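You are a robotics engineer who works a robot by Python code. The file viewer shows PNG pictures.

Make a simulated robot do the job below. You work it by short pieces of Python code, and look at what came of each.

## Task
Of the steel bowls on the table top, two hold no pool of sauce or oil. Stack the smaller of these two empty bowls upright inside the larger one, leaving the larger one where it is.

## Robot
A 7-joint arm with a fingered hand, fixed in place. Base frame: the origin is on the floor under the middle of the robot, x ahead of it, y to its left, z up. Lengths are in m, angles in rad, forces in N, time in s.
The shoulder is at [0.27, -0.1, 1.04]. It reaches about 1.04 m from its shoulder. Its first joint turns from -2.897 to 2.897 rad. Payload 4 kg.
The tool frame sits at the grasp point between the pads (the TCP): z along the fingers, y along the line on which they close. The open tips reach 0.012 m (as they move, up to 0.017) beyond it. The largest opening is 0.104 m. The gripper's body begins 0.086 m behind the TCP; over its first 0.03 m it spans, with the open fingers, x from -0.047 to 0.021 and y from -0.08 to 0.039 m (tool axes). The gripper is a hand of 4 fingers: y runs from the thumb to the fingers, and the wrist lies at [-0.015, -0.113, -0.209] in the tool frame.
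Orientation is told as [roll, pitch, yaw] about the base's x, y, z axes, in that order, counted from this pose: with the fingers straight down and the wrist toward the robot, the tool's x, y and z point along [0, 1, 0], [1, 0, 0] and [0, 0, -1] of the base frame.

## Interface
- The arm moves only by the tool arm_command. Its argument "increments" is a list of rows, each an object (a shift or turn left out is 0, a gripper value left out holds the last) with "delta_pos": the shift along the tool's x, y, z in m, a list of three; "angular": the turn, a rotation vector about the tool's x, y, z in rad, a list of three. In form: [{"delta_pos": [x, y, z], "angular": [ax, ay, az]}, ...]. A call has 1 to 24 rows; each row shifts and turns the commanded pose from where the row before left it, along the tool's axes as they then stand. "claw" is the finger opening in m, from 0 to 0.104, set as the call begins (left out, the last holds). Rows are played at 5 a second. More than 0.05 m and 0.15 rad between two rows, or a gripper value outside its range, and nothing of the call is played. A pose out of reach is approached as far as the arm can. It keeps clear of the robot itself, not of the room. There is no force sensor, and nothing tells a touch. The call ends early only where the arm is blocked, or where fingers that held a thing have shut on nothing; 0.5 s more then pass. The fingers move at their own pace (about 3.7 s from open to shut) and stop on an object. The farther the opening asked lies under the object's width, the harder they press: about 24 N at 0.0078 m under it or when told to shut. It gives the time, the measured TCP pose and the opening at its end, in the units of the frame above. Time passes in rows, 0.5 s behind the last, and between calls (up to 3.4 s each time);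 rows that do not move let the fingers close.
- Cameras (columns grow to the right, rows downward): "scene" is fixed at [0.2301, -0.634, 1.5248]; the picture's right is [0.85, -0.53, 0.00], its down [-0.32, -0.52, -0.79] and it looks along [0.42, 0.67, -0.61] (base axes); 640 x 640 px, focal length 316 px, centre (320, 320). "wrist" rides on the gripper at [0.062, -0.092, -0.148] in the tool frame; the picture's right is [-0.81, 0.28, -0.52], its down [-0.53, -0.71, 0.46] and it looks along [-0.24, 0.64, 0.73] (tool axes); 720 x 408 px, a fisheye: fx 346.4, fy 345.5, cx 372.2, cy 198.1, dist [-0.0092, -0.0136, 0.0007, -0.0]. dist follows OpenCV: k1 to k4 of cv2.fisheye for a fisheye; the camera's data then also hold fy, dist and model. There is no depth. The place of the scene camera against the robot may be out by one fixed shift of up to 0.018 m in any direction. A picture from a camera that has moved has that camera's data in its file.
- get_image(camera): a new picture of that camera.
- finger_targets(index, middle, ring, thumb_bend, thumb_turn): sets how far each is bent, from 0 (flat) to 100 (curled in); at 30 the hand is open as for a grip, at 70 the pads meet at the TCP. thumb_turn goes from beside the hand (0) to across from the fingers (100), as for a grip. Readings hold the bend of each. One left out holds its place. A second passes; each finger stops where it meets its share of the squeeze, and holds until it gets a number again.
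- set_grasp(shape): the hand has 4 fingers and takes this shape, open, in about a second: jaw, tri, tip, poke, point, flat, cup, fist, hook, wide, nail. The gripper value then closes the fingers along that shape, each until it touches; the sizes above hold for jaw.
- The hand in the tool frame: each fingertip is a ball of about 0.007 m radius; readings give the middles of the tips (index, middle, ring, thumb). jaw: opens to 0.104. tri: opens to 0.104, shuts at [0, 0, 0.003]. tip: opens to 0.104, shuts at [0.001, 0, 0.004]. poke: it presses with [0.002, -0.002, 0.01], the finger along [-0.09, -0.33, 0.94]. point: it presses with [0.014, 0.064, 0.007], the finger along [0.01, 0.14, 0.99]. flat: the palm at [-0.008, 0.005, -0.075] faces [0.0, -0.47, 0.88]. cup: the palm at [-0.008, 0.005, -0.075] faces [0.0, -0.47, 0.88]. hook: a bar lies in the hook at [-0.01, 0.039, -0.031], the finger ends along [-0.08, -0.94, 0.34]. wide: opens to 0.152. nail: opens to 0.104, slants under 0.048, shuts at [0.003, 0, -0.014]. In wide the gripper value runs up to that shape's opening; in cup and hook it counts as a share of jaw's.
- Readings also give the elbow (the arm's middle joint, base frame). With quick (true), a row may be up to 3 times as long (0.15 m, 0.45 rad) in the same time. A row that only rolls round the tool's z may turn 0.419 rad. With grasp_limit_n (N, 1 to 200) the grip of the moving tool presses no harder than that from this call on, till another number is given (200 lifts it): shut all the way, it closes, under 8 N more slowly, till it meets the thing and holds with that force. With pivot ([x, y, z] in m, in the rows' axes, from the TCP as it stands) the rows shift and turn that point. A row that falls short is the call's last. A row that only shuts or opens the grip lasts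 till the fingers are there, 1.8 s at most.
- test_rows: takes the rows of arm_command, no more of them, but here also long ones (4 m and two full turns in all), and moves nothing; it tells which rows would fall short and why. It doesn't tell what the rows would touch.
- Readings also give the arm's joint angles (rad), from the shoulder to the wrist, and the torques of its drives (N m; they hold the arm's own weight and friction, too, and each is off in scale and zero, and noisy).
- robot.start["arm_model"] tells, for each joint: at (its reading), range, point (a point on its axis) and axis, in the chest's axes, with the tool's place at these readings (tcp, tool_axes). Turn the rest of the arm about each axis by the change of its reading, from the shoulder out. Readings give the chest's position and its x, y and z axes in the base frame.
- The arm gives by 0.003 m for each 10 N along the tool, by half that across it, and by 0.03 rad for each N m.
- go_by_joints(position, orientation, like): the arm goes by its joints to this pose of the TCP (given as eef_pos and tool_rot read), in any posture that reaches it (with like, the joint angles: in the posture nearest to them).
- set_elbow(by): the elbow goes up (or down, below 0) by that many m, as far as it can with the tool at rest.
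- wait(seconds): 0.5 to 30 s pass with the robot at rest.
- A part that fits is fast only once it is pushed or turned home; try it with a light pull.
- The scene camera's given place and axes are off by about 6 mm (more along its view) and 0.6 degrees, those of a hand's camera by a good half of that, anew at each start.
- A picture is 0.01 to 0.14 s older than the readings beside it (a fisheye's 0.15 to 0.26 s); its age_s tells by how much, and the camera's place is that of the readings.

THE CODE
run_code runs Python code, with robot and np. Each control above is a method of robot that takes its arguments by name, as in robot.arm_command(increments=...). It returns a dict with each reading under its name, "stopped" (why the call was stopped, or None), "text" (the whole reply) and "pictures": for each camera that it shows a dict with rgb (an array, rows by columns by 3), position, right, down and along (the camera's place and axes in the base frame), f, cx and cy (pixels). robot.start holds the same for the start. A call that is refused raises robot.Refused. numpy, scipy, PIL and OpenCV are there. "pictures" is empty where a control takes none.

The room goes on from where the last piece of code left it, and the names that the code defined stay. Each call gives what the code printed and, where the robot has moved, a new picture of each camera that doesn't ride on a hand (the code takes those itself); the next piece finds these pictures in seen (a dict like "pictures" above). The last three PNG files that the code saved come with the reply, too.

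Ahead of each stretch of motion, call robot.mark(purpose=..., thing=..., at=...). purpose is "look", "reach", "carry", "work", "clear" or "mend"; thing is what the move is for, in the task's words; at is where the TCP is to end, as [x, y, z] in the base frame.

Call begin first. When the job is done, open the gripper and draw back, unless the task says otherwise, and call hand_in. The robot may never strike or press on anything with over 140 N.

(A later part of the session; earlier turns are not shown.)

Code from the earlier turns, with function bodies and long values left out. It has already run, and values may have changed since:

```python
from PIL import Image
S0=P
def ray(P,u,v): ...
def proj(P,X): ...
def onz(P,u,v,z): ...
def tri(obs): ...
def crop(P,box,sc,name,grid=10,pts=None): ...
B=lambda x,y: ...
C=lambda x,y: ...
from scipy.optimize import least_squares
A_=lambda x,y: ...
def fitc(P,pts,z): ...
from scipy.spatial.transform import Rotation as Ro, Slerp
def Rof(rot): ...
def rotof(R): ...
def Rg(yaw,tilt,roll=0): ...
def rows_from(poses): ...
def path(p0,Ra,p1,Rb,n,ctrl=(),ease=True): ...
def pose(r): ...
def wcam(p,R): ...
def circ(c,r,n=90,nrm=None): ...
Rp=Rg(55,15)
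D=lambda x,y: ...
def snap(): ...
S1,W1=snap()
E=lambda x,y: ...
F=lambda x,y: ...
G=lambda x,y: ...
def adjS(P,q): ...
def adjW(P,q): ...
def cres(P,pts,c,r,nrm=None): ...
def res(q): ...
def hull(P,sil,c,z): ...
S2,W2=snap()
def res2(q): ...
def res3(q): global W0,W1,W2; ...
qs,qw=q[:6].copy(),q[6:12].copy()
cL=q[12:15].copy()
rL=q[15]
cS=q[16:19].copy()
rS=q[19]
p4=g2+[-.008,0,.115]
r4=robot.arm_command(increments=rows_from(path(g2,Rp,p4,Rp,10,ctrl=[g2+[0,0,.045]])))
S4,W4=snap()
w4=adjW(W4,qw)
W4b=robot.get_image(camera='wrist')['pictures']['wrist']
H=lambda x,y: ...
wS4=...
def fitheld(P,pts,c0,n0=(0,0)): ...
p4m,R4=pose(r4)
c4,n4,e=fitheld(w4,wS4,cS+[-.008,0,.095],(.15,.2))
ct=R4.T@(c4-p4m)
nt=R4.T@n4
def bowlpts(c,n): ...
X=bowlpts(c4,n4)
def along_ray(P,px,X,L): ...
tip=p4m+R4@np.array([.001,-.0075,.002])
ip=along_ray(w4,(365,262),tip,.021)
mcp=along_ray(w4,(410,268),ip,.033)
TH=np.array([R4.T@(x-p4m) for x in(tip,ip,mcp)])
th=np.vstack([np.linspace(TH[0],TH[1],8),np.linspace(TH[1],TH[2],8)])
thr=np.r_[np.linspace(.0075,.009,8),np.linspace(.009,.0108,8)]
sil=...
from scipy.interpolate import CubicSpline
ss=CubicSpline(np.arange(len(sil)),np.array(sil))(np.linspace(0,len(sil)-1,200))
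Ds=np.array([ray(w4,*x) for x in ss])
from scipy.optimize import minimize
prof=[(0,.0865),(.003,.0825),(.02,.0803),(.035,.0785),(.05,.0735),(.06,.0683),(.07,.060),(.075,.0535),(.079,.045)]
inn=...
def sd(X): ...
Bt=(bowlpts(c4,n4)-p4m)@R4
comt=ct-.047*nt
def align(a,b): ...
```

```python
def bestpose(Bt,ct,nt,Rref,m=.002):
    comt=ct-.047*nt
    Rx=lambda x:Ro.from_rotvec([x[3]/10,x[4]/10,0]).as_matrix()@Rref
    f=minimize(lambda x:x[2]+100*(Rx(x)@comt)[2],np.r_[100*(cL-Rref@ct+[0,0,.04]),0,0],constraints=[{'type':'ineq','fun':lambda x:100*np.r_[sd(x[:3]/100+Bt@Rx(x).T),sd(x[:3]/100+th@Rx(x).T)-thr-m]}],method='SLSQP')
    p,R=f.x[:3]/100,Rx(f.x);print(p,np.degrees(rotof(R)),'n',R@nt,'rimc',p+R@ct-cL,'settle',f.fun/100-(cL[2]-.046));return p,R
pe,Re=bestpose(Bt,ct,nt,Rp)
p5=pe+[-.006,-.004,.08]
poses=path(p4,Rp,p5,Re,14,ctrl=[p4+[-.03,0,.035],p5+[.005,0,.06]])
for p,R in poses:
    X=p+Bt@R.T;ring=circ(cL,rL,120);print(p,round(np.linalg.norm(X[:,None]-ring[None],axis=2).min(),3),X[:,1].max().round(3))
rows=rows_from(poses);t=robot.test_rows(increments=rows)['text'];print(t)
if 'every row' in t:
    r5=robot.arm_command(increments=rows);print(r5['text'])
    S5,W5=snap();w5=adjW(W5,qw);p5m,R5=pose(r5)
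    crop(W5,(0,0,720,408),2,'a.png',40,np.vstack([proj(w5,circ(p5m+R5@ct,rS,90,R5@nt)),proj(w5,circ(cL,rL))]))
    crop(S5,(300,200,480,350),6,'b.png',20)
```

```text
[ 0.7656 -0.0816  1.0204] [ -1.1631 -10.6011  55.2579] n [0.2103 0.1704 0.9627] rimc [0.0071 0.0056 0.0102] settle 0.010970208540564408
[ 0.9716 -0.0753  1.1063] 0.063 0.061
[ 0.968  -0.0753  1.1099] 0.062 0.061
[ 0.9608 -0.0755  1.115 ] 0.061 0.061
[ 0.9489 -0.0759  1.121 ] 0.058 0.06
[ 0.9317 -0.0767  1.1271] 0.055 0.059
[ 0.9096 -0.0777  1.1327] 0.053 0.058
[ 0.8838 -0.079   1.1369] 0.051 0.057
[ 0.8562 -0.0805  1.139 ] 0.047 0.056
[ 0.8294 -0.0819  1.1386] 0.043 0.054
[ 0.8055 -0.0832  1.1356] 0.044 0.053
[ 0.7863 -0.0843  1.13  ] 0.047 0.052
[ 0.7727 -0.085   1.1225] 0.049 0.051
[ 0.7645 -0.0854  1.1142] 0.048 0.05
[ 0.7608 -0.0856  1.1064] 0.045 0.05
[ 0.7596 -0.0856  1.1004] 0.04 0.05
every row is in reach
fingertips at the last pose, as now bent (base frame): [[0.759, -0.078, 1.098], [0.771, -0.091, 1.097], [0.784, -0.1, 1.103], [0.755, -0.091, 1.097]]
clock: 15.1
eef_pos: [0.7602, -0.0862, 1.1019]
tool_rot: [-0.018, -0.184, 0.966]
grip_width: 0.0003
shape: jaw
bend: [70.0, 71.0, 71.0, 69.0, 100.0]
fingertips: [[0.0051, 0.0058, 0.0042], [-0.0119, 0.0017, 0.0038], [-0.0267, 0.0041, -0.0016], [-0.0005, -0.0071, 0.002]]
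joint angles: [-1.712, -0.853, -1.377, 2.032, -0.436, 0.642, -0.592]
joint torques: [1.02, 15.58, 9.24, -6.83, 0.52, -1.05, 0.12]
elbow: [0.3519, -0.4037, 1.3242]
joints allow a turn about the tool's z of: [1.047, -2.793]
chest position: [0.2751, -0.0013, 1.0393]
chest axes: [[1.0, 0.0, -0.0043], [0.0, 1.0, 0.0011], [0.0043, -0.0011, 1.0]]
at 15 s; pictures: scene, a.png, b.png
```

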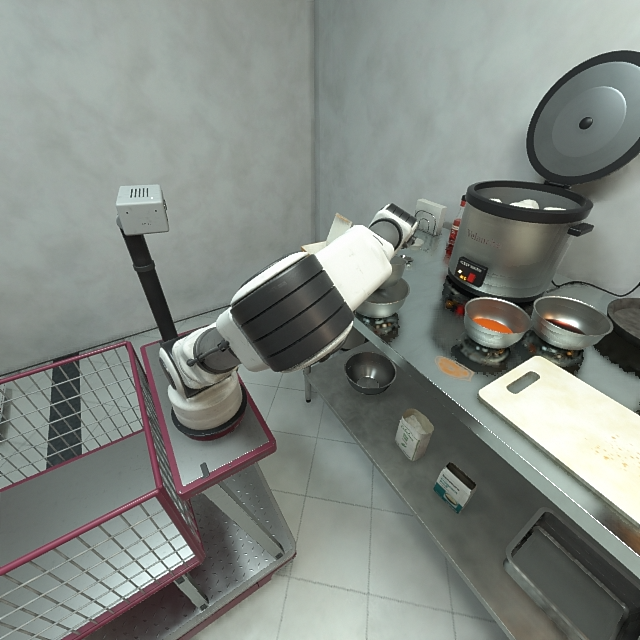

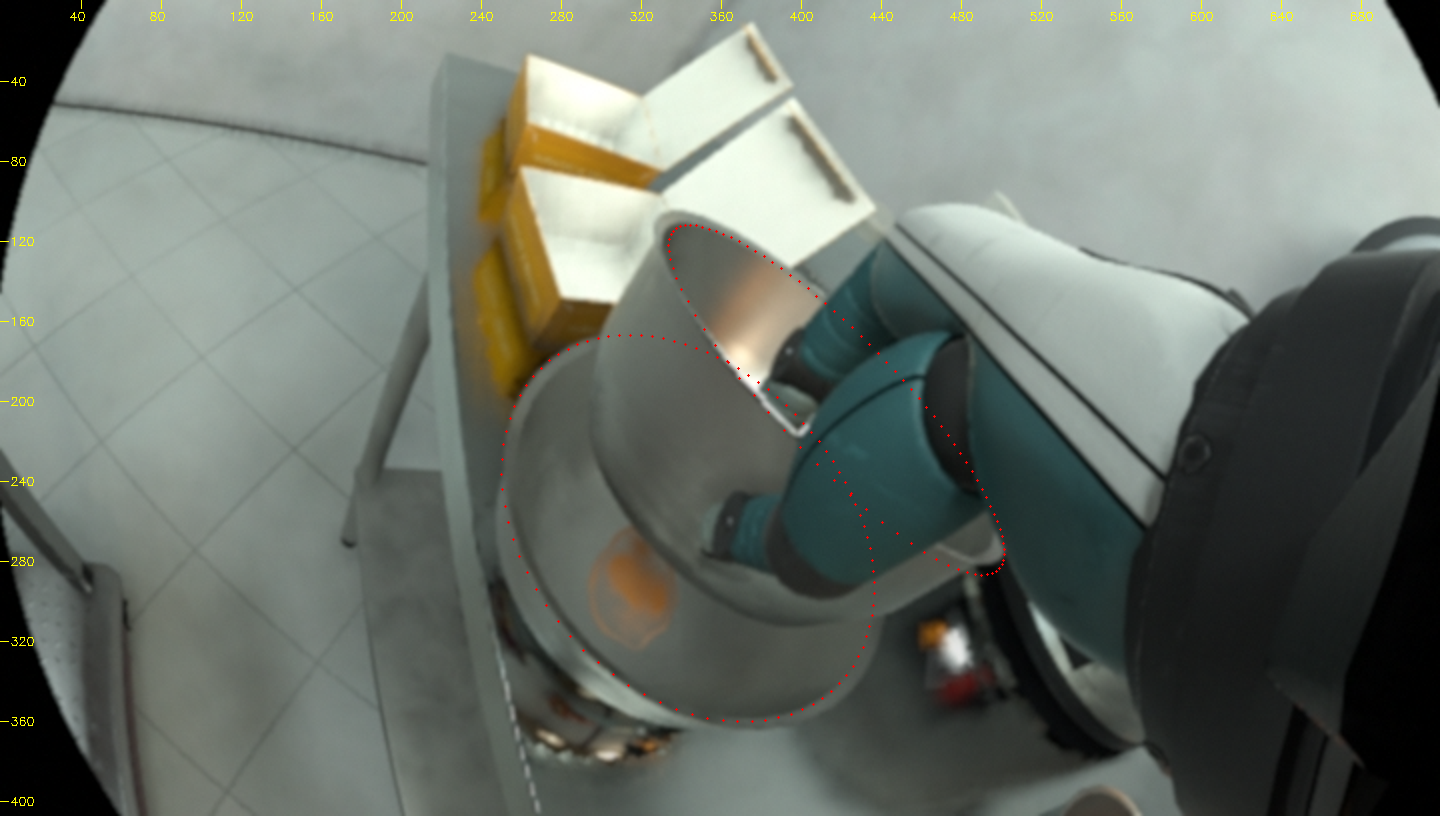

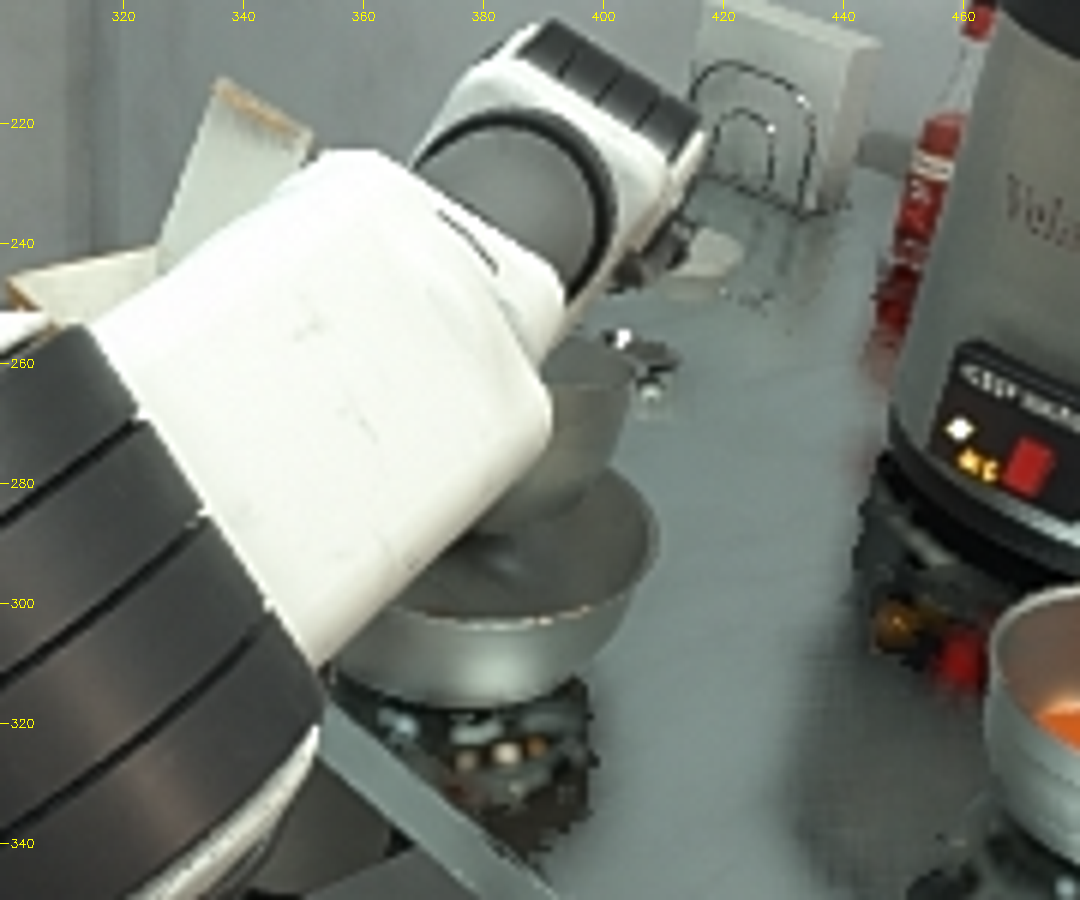

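```python
W5b=robot.get_image(camera='wrist')['pictures']['wrist']
crop(W5b,(235,90,515,380),4,'a.png',20)
```

```text
at 15 s; pictures: a.png
```

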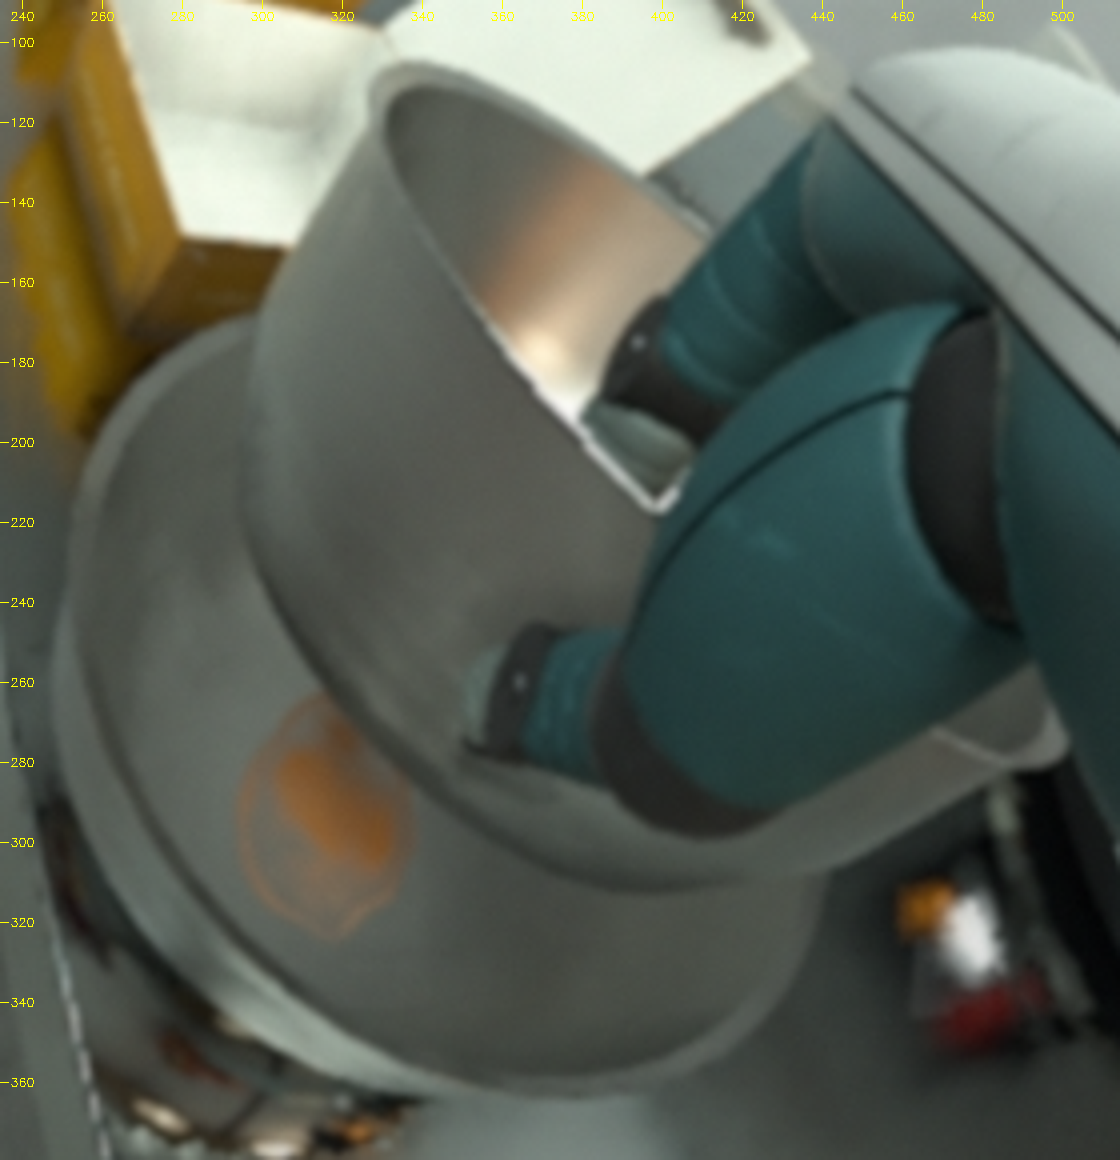

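```python
J=lambda x,y:(235+x/4-.5,90+y/4-.5)
wS5=[J(*p) for p in [(377,112),(388,82),(420,73),(470,87),(540,120),(620,168),(700,228),(395,175),(432,248),(490,328),(550,400),(610,465),(652,506),(940,735),(980,755),(1020,765),(1055,752),(1058,720)]]
wL5=[J(*p) for p in [(240,330),(170,372),(115,440),(85,520),(77,620),(92,710),(135,805),(200,905),(280,985),(360,1040),(450,1075),(560,1087),(660,1070),(745,1025),(795,965),(815,900)]]
c5,n5,e=fitheld(w5,wS5,p5m+R5@ct,(.2,.17));print(c5,n5,np.round(e,1))
f=least_squares(lambda x:cres(w5,wL5,x,rL),cL,x_scale=.01);print(f.x,cL,np.round(f.fun,1))
print('floor',tri([(adjW(W1,qw),*E(452,743)),(adjW(W2,qw),*C(119,604)),(w5,*J(335,937)),(w4,*C(178,716))]))
ct5=R5.T@(c5-p5m);nt5=R5.T@n5;print(ct5,ct,nt5,nt,ct5@nt5)
Bt5=(bowlpts(c5,n5)-p5m)@R5
pe5,Re5=bestpose(Bt5,ct5,nt5,Re)
print(p5m-p5)
```

```text
[ 0.826  -0.032   1.1079] [0.2089 0.1833 0.9606] [ 0.1  0.1 -0.1 -0.7 -0.4  0.5  1.  -0.1  0.5  0.2 -0.  -0.3 -0.6 -0.4
  0.1  0.5  0.5 -1. ]
[ 0.8292 -0.0398  1.0167] [ 0.8273 -0.0368  1.015 ] [ 0.1 -0.5 -0.6 -0.3  0.4  1.  -0.   0.3  0.4  0.6 -0.2 -1.5 -1.4  0.3
  1.4  0.5]
floor (array([ 0.8154, -0.0769,  0.9413]), [array([2.2, 2.2]), array([-3.1, -1.8]), array([-0.6, -0.5]), array([ 0.3, -0.7])])
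[-0.0231  0.0817  0.0096] [-0.0275  0.0802  0.0107] [-0.0837  0.4408 -0.8937] [-0.0939  0.4326 -0.8967] 0.029412687562061914
[ 0.7684 -0.0849  1.0201] [ -0.6278 -10.2835  55.1609] n [0.2172 0.1827 0.9589] rimc [0.0071 0.006  0.0105] settle 0.011436990870386299
[ 0.0006 -0.0006  0.0015]
at 15 s; pictures: none, as the robot has not moved
```

```python
p6=np.array([.7712,-.0848,1.0165])
robot.mark(purpose='carry',thing='smaller empty steel bowl',at=p6.tolist())
r6=robot.arm_command(increments=rows_from(path(p5,Re,p6,Re,11,ctrl=[p6+[0,0,.045],p6+[0,0,.012]])));print(r6['text'])
S6,W6=snap();w6=adjW(W6,qw);p6m,R6=pose(r6)
crop(W6,(180,40,560,380),3,'a.png',20,np.vstack([proj(w6,circ(p6m+R6@ct5,rS,60,R6@nt5)),proj(w6,circ(f.x,rL,60))]))
crop(S6,(300,200,480,350),6,'b.png',20,proj(adjS(S6,qs),circ(cL,rL,60)))
```

```text
clock: 17.8
eef_pos: [0.7702, -0.0856, 1.0168]
tool_rot: [-0.016, -0.181, 0.965]
grip_width: 0.0003
shape: jaw
bend: [71.0, 71.0, 71.0, 69.0, 100.0]
fingertips: [[0.0059, 0.0046, 0.0025], [-0.0101, 0.0025, 0.0044], [-0.0272, 0.0037, 0.001], [-0.0003, -0.0083, 0.0019]]
joint angles: [-1.799, -0.897, -1.567, 2.114, -0.522, 0.476, -0.618]
joint torques: [0.82, 17.21, 8.44, -5.66, 0.34, -0.54, 0.11]
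elbow: [0.3821, -0.4129, 1.3024]
joints allow a turn about the tool's z of: [0.873, -2.967]
chest position: [0.2751, -0.0013, 1.0393]
chest axes: [[1.0, 0.0, -0.0043], [0.0, 1.0, 0.001], [0.0043, -0.001, 1.0]]
at 18 s; pictures: scene, a.png, b.png
```

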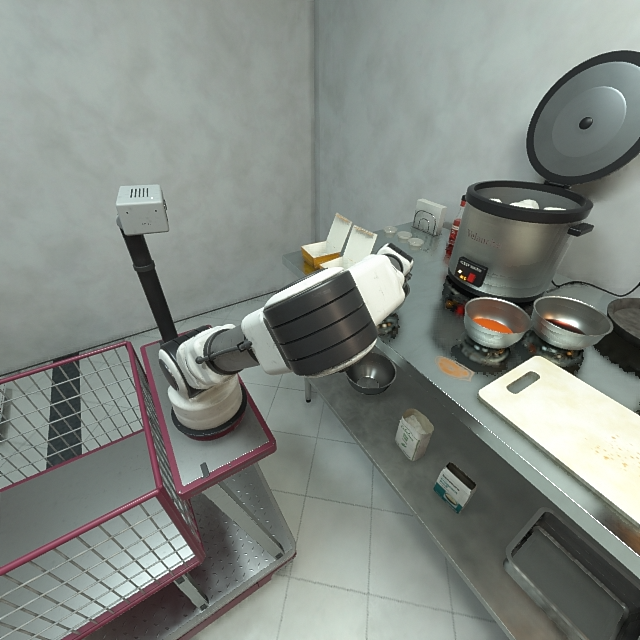

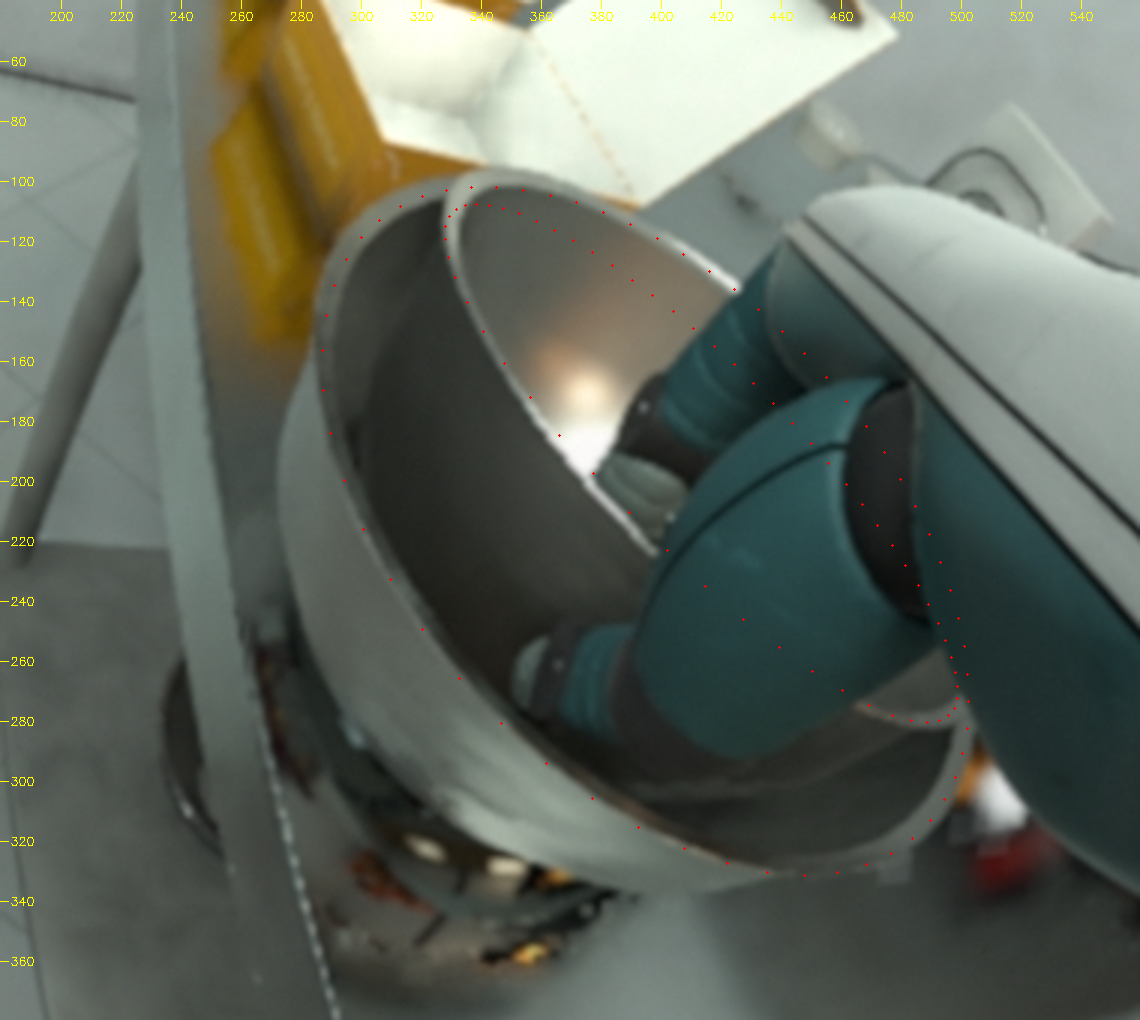

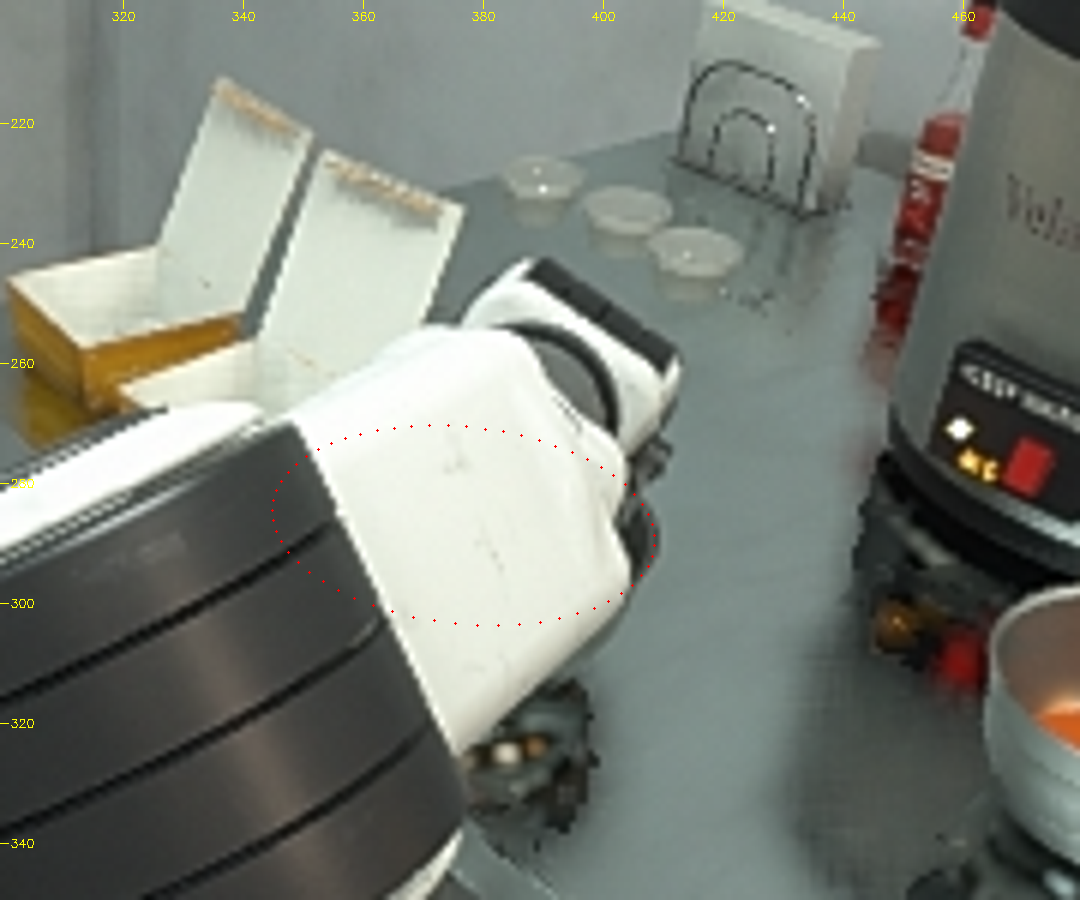

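```python
K_=lambda x,y:(180+x/3-.5,40+y/3-.5)
wS6=[K_(*p) for p in [(450,220),(460,190),(490,177),(540,183),(600,207),(680,250),(735,290),(460,285),(490,350),(530,412),(585,478),(650,548),(865,708),(900,720),(935,723),(958,708)]]
c6,n6,e=fitheld(w6,wS6,p6m+R6@ct5,(.2,.17));print(c6,n6,np.degrees(np.arccos(n6[2])),np.round(e,1))
wL6=[K_(*p) for p in [(430,190),(375,218),(335,275),(322,350),(335,440),(372,540),(425,630),(490,712),(570,780),(660,835),(760,866),(850,863),(915,835),(952,785),(963,735)]]
f6=least_squares(lambda x:cres(w6,wL6,x,rL),cL,x_scale=.01);print(f6.x,np.round(f6.fun,1))
cL0=cL.copy();cL=f6.x.copy()
X=bowlpts(c6,n6);print(sd(X).reshape(len(prof),-1).min(1),'base offset',c6-.079*n6-cL,'thumb',(sd(p6m+th@R6.T)-thr).round(4))
```

```text
[ 0.8349 -0.0315  1.0313] [0.128  0.1163 0.9849] 9.96000998958495 [-0.1  0.6 -0.2 -0.8 -1.   0.6  1.3  0.1  0.3  0.2 -0.8 -0.8  0.3  0.6
  0.9 -1.1]
[ 0.8289 -0.0392  1.0173] [ 0.1  0.3  0.2 -0.3 -0.8 -0.4  0.   1.   0.4  0.3 -0.4 -0.9  0.6  0.6
 -0.8]
[-0.0009  0.0031  0.006   0.0078  0.0095  0.0095  0.0095  0.0087  0.0065] base offset [-0.0041 -0.0015 -0.0638] thumb [ 0.0041  0.0024  0.0008 -0.0005 -0.0007  0.0001  0.0017  0.0037  0.0037
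  0.0074  0.0112  0.015   0.0189  0.0229  0.0269  0.031 ]
at 18 s; pictures: none, as the robot has not moved
```

```python
p8=np.array([.70,-.10,1.17])
robot.mark(purpose='clear',thing='smaller empty steel bowl',at=p6.tolist())
r7=robot.finger_targets(index=56,middle=56,ring=56);print(r7['text'])
S7,W7=snap();w7=adjW(W7,qw);p7m,R7=pose(r7)
crop(W7,(180,40,560,380),3,'a.png',20,proj(w7,circ(cL,rL,60)))
```

```text
clock: 18.9
eef_pos: [0.7705, -0.0854, 1.0175]
tool_rot: [-0.016, -0.179, 0.965]
grip_width: 0.0167
shape: fingers
bend: [59.0, 57.0, 57.0, 65.0, 100.0]
fingertips: [[0.0046, 0.0228, 0.0031], [-0.0087, 0.0227, 0.0055], [-0.0274, 0.0238, 0.0021], [-0.0003, -0.0088, 0.0024]]
joint angles: [-1.799, -0.895, -1.567, 2.112, -0.522, 0.478, -0.616]
joint torques: [0.22, 17.3, 7.78, -5.29, 0.19, -0.57, 0.06]
elbow: [0.3828, -0.4112, 1.3068]
chest position: [0.275, -0.0013, 1.0394]
chest axes: [[1.0, 0.0, -0.0042], [0.0, 1.0, 0.0011], [0.0042, -0.0011, 1.0]]
at 19 s; pictures: scene, a.png
```

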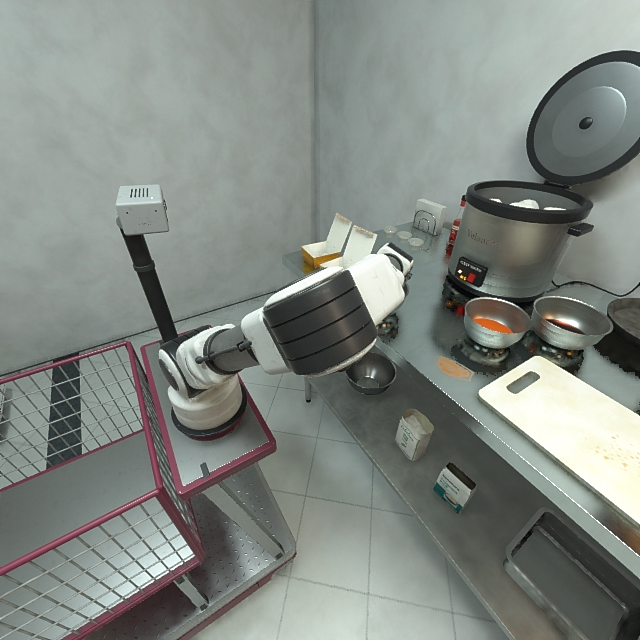

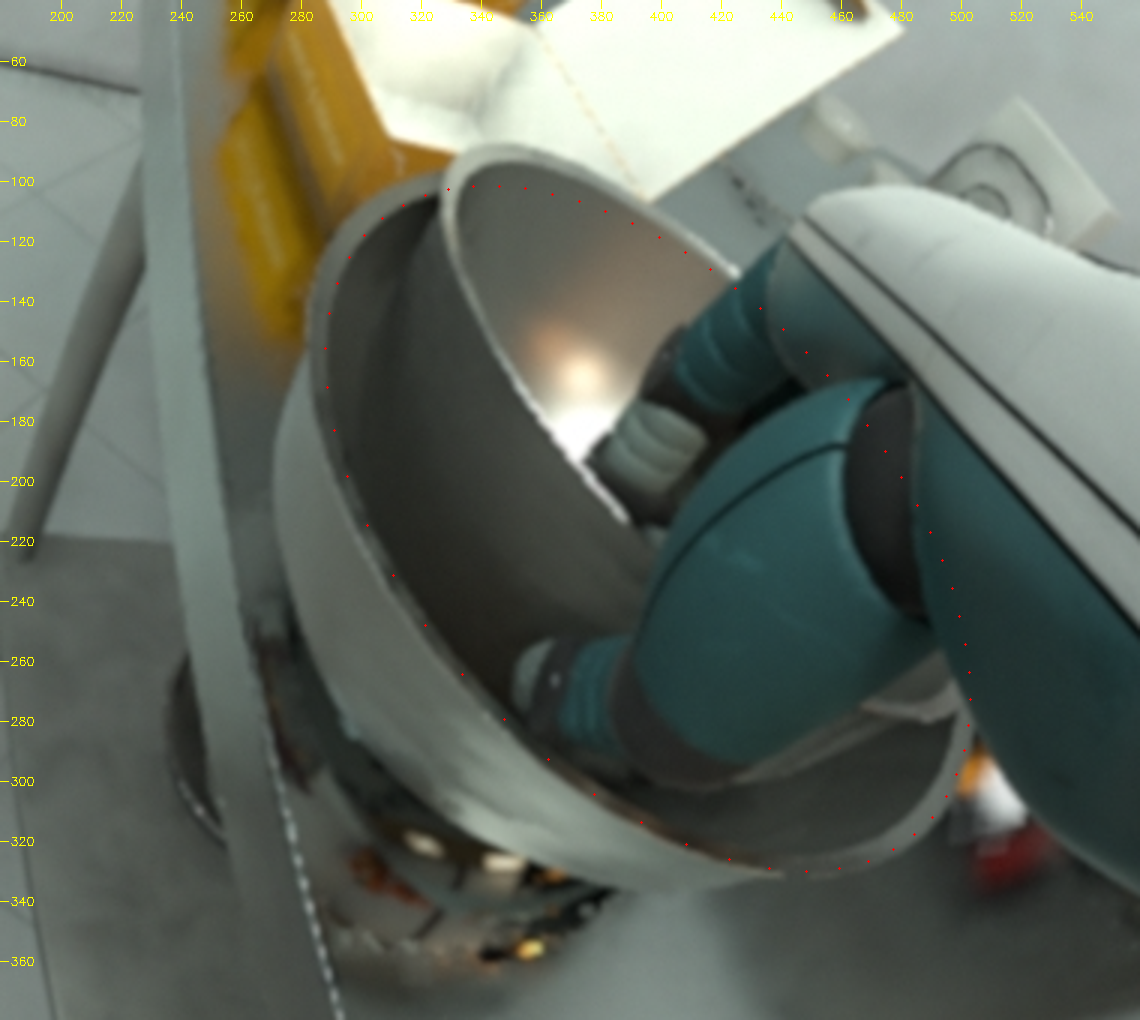

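```python
o=robot.get_image(camera='wrist');W7b=o['pictures']['wrist']
wS7=[K_(*p) for p in [(447,205),(462,168),(500,153),(550,162),(610,190),(680,233),(735,272),(458,275),(488,342),(525,400),(575,462),(625,520),(868,706),(900,713),(932,713),(952,695)]]
c7,n7,e=fitheld(w7,wS7,c6,(.13,.12));print(c7,n7,np.degrees(np.arccos(n7[2])),np.round(e,1))
wL7=[K_(*p) for p in [(425,188),(370,216),(330,272),(317,350),(332,440),(369,540),(424,630),(490,712),(570,778),(660,833),(760,868),(850,866),(915,837),(952,785),(963,735)]]
f7=least_squares(lambda x:cres(w7,wL7,x,rL),cL,x_scale=.01);print(f7.x,np.round(f7.fun,1))
crop(W7b,(180,40,560,380),3,'a.png',20)
crop(W6,(180,40,560,380),3,'b.png',20)
```

```text
[ 0.8321 -0.0286  1.0334] [0.1317 0.0816 0.9879] 8.91210083328075 [-0.1 -0.   0.1 -0.2 -0.8 -0.1  1.3  0.4  0.6  0.2 -0.9 -0.8  0.4  0.2
  0.8 -1. ]
[ 0.8266 -0.0393  1.0188] [-0.3  0.3  0.6  0.2 -0.7 -0.2 -0.2  0.6 -0.4 -0.4  0.3  0.   0.9  0.2
 -1.3]
at 19 s; pictures: a.png, b.png
```

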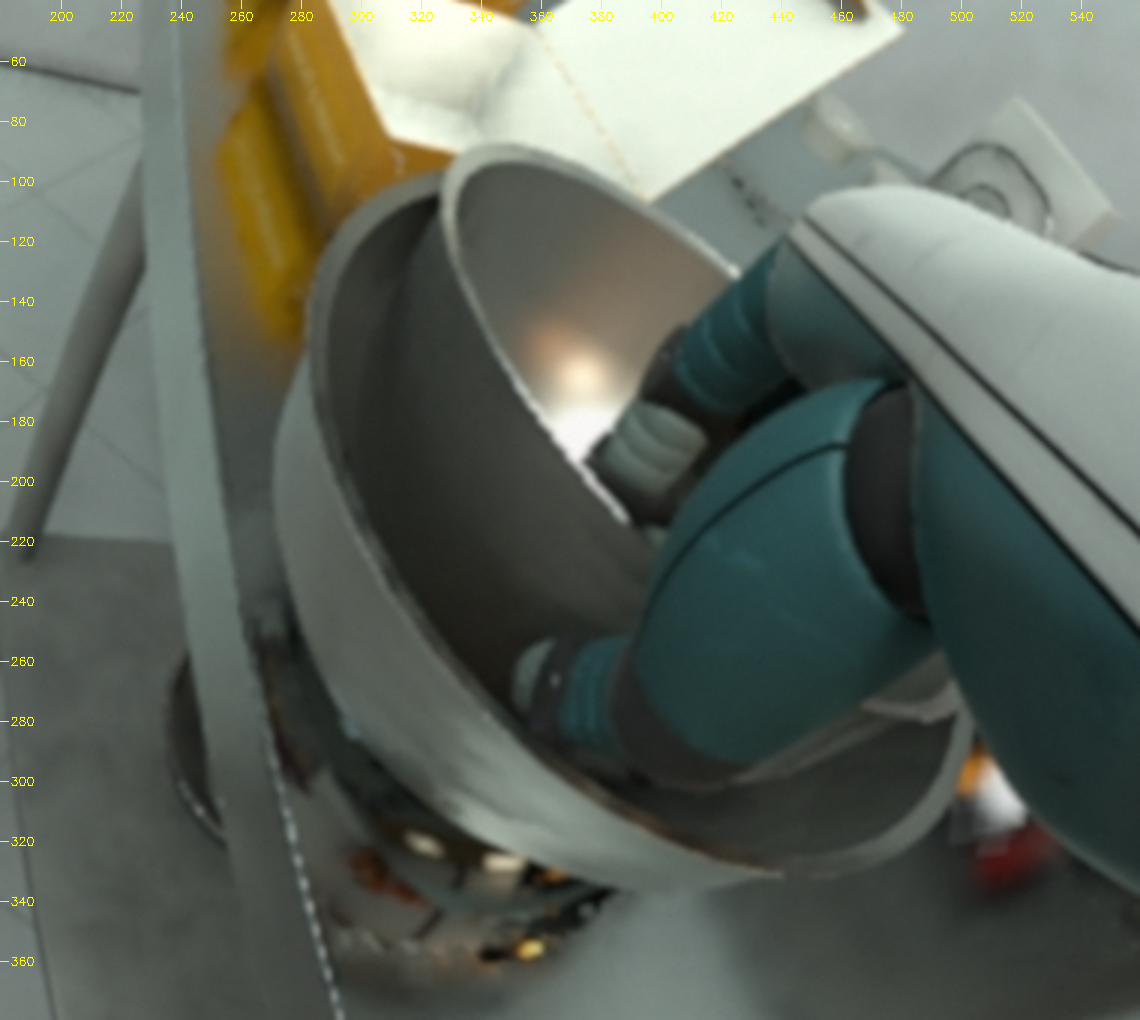

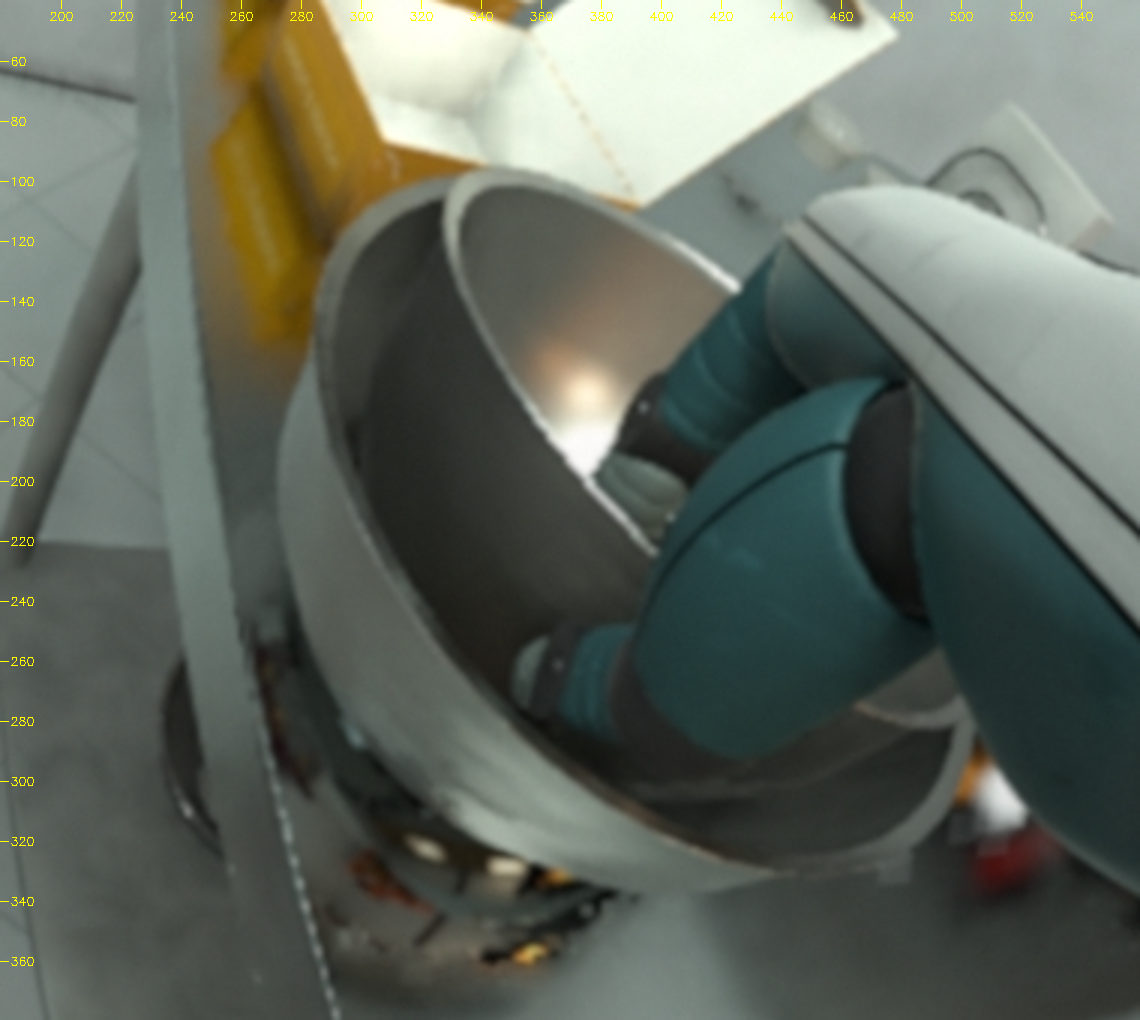

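```python
out=np.array([-.74,-.67,0]);zz=np.array([0,0,1.])
way=[(0,0),(.002,.004),(.005,.008),(.009,.011),(.013,.014),(.017,.018),(.02,.025),(.022,.037),(.024,.054),(.028,.075),(.034,.097),(.041,.116),(.047,.128)]
p8=p6+way[-1][0]*out+way[-1][1]*zz
robot.mark(purpose='clear',thing='smaller empty steel bowl',at=p8.tolist())
r8=robot.arm_command(increments=rows_from([(p6+a*out+b*zz,Re) for a,b in way]));print(r8['text'])
S8,W8=snap();w8=adjW(W8,qw)
crop(W8,(210,130,500,408),4,'a.png',20,proj(w8,circ(cL,rL,60)))
crop(S8,(300,200,480,350),6,'b.png',20,proj(adjS(S8,qs),circ(cL0,rL,60)))
```

```text
clock: 21.9
eef_pos: [0.7374, -0.1177, 1.1469]
tool_rot: [-0.016, -0.181, 0.965]
grip_width: 0.018
shape: fingers
bend: [56.0, 56.0, 56.0, 68.0, 100.0]
fingertips: [[0.0062, 0.0252, 0.0041], [-0.0107, 0.0251, 0.0041], [-0.0264, 0.0263, 0.0001], [-0.0009, -0.0073, 0.002]]
joint angles: [-1.597, -0.862, -1.26, 1.983, -0.382, 0.784, -0.625]
joint torques: [-0.01, 14.86, 7.95, -6.83, 0.45, -0.81, 0.11]
elbow: [0.3177, -0.4122, 1.3208]
joints allow a turn about the tool's z of: [4.538, -2.618]
chest position: [0.275, -0.0013, 1.0394]
chest axes: [[1.0, 0.0, -0.0042], [0.0, 1.0, 0.0011], [0.0042, -0.0011, 1.0]]
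at 22 s; pictures: scene, a.png, b.png
```

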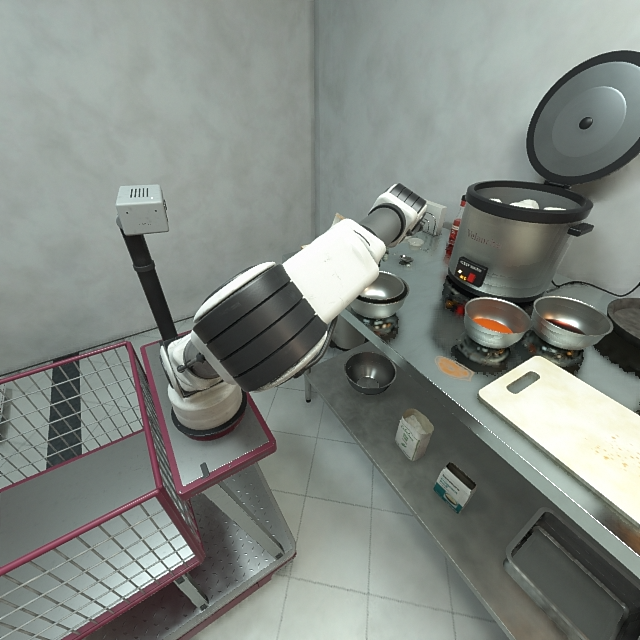

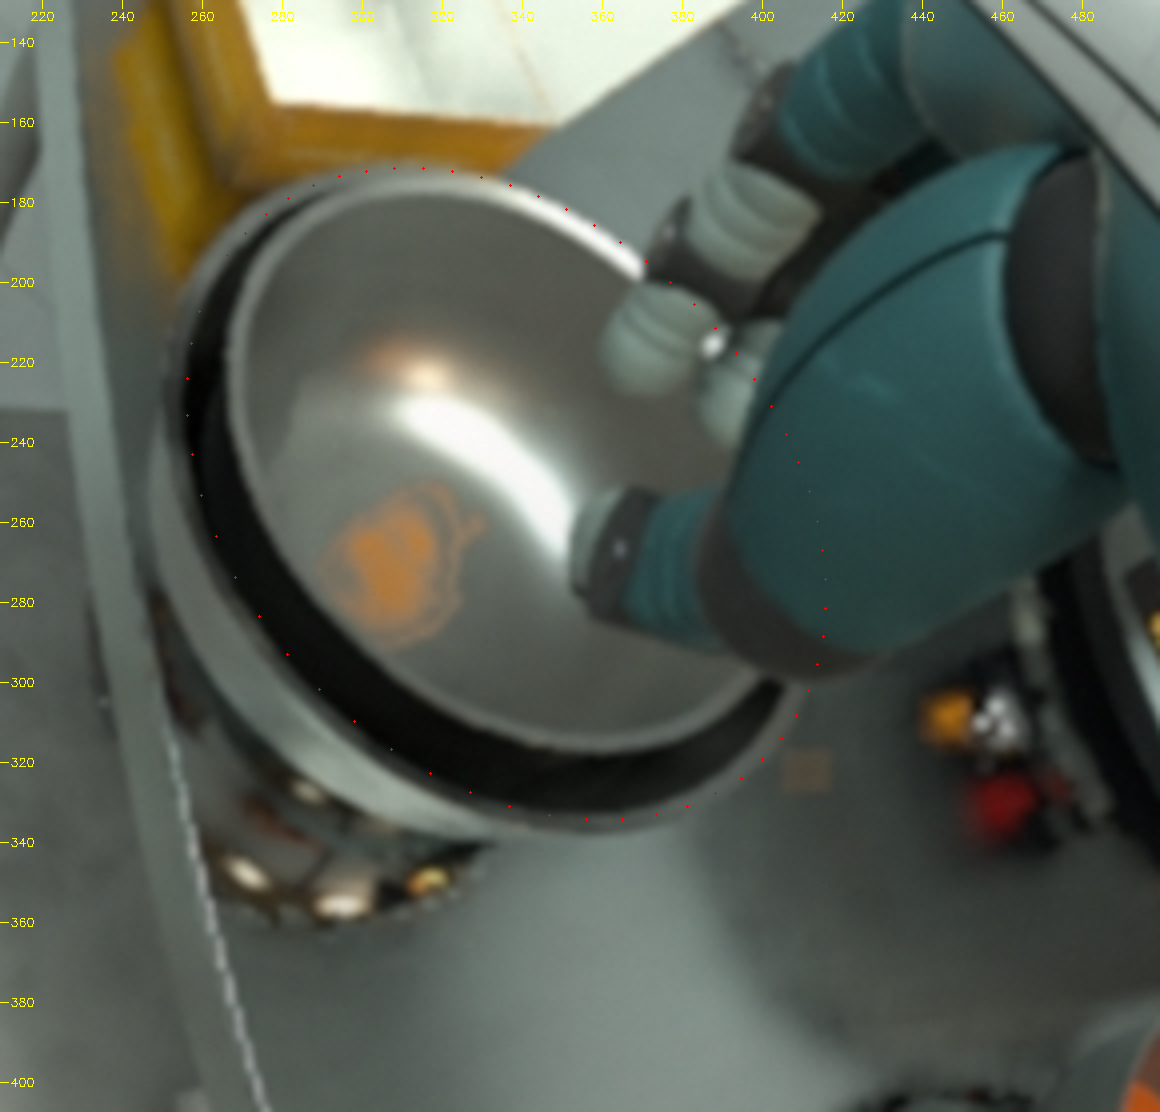

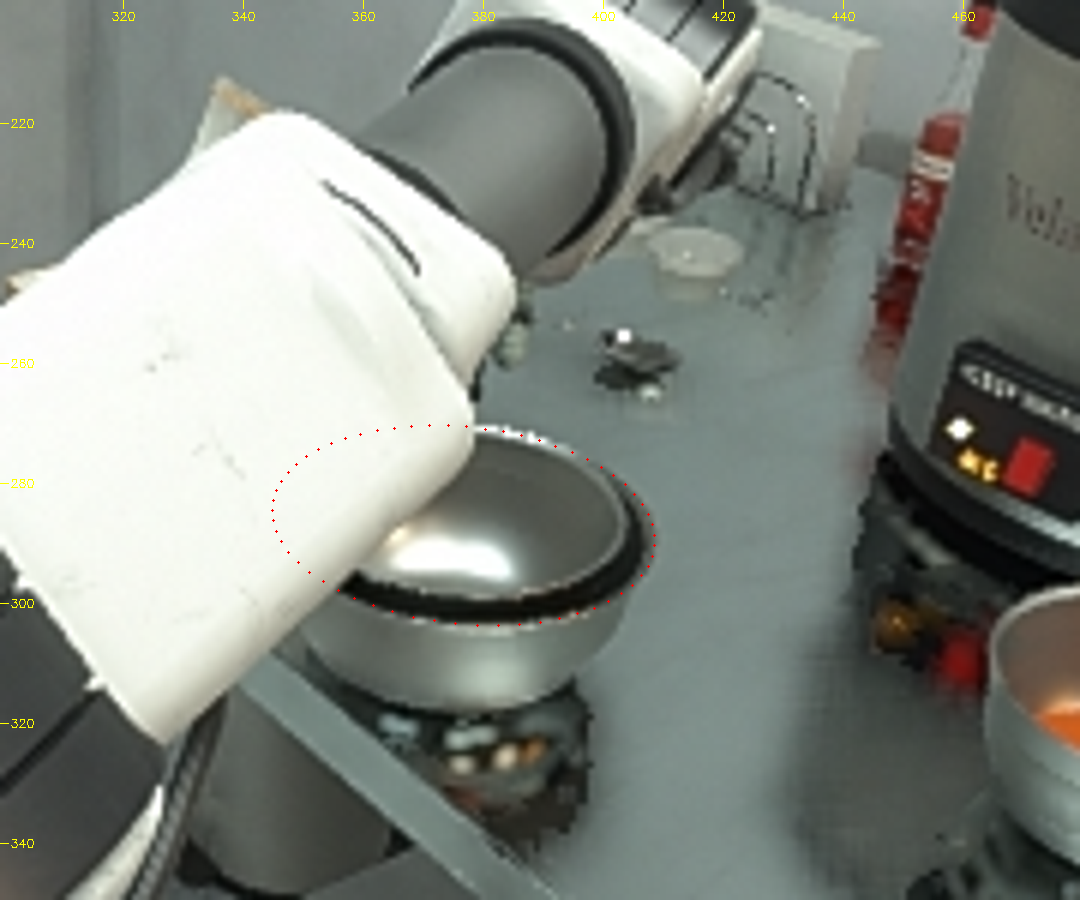

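```python
L_=lambda x,y:(210+x/4-.5,130+y/4-.5)
wS8=[L_(*p) for p in [(236,370),(250,285),(295,220),(360,190),(430,183),(510,198),(580,230),(638,270),(250,460),(290,560),(355,640),(430,700),(520,735),(600,744),(680,728),(750,683)]]
c8,n8,e=fitheld(w8,wS8,cL);tl=np.degrees(np.arccos(n8[2]));print(c8,tl,np.round(e,1))
wL8=[L_(*p) for p in [(350,172),(270,200),(205,270),(177,370),(185,480),(225,585),(295,685),(385,760),(480,808),(590,826),(690,808),(765,755),(797,700)]]
f8=least_squares(lambda x:cres(w8,wL8,x,rL),cL,x_scale=.01);print(f8.x,cL0,np.round(f8.fun,1))
if tl<5:
    p9=p8+[-.09,-.02,.07]
    rows=rows_from(path(p8,Re,p9,Re,12));t=robot.test_rows(increments=rows)['text'];print(t)
    if 'every row' in t:
        robot.mark(purpose='clear',thing='stacked steel bowls',at=p9.tolist())
        r9=robot.arm_command(increments=rows,claw=.104);print(r9['text'])
        S9,W9=snap();w9=adjW(W9,qw)
        crop(W9,(0,0,720,408),2,'a.png',40,proj(w9,circ(c8,rS,40,n8)))
        Image.fromarray(np.vstack([S0['rgb'][190:400,280:640],S9['rgb'][190:400,280:640]])).resize((1080,1260),Image.BICUBIC).save('b.png')
```

```text
[ 0.8285 -0.0335  1.0189] 0.33490736017297584 [-0.7  0.2  0.9 -0.  -0.3 -0.2 -0.1  0.1 -1.   0.4  0.5  1.  -0.1 -0.7
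 -0.7  0.9]
[ 0.8253 -0.0403  1.0179] [ 0.8273 -0.0368  1.015 ] [-0.1  0.6  0.2 -0.6 -0.5 -0.2  0.3  0.2  0.4 -0.   0.1  0.1 -0.6]
every row is in reach
fingertips at the last pose, as now bent (base frame): [[0.656, -0.113, 1.215], [0.67, -0.122, 1.216], [0.683, -0.131, 1.22], [0.643, -0.144, 1.211]]
clock: 24.7
eef_pos: [0.6465, -0.1364, 1.2126]
tool_rot: [-0.016, -0.181, 0.965]
grip_width: 0.1027
shape: jaw
bend: [31.0, 30.0, 30.0, 30.0, 97.0]
fingertips: [[0.0057, 0.0564, 0.0028], [-0.0117, 0.0593, 0.0038], [-0.0268, 0.0606, 0.0001], [0.0, -0.0592, 0.0023]]
joint angles: [-1.337, -0.899, -0.962, 2.019, -0.305, 0.965, -0.578]
joint torques: [0.86, 13.64, 7.7, -7.89, 0.51, -0.76, 0.09]
elbow: [0.2296, -0.413, 1.3241]
joints allow a turn about the tool's z of: [4.014, -2.443]
chest position: [0.2749, -0.0014, 1.0394]
chest axes: [[1.0, 0.0, -0.0041], [0.0, 1.0, 0.0011], [0.0041, -0.0011, 1.0]]
at 25 s; pictures: scene, a.png, b.png
```

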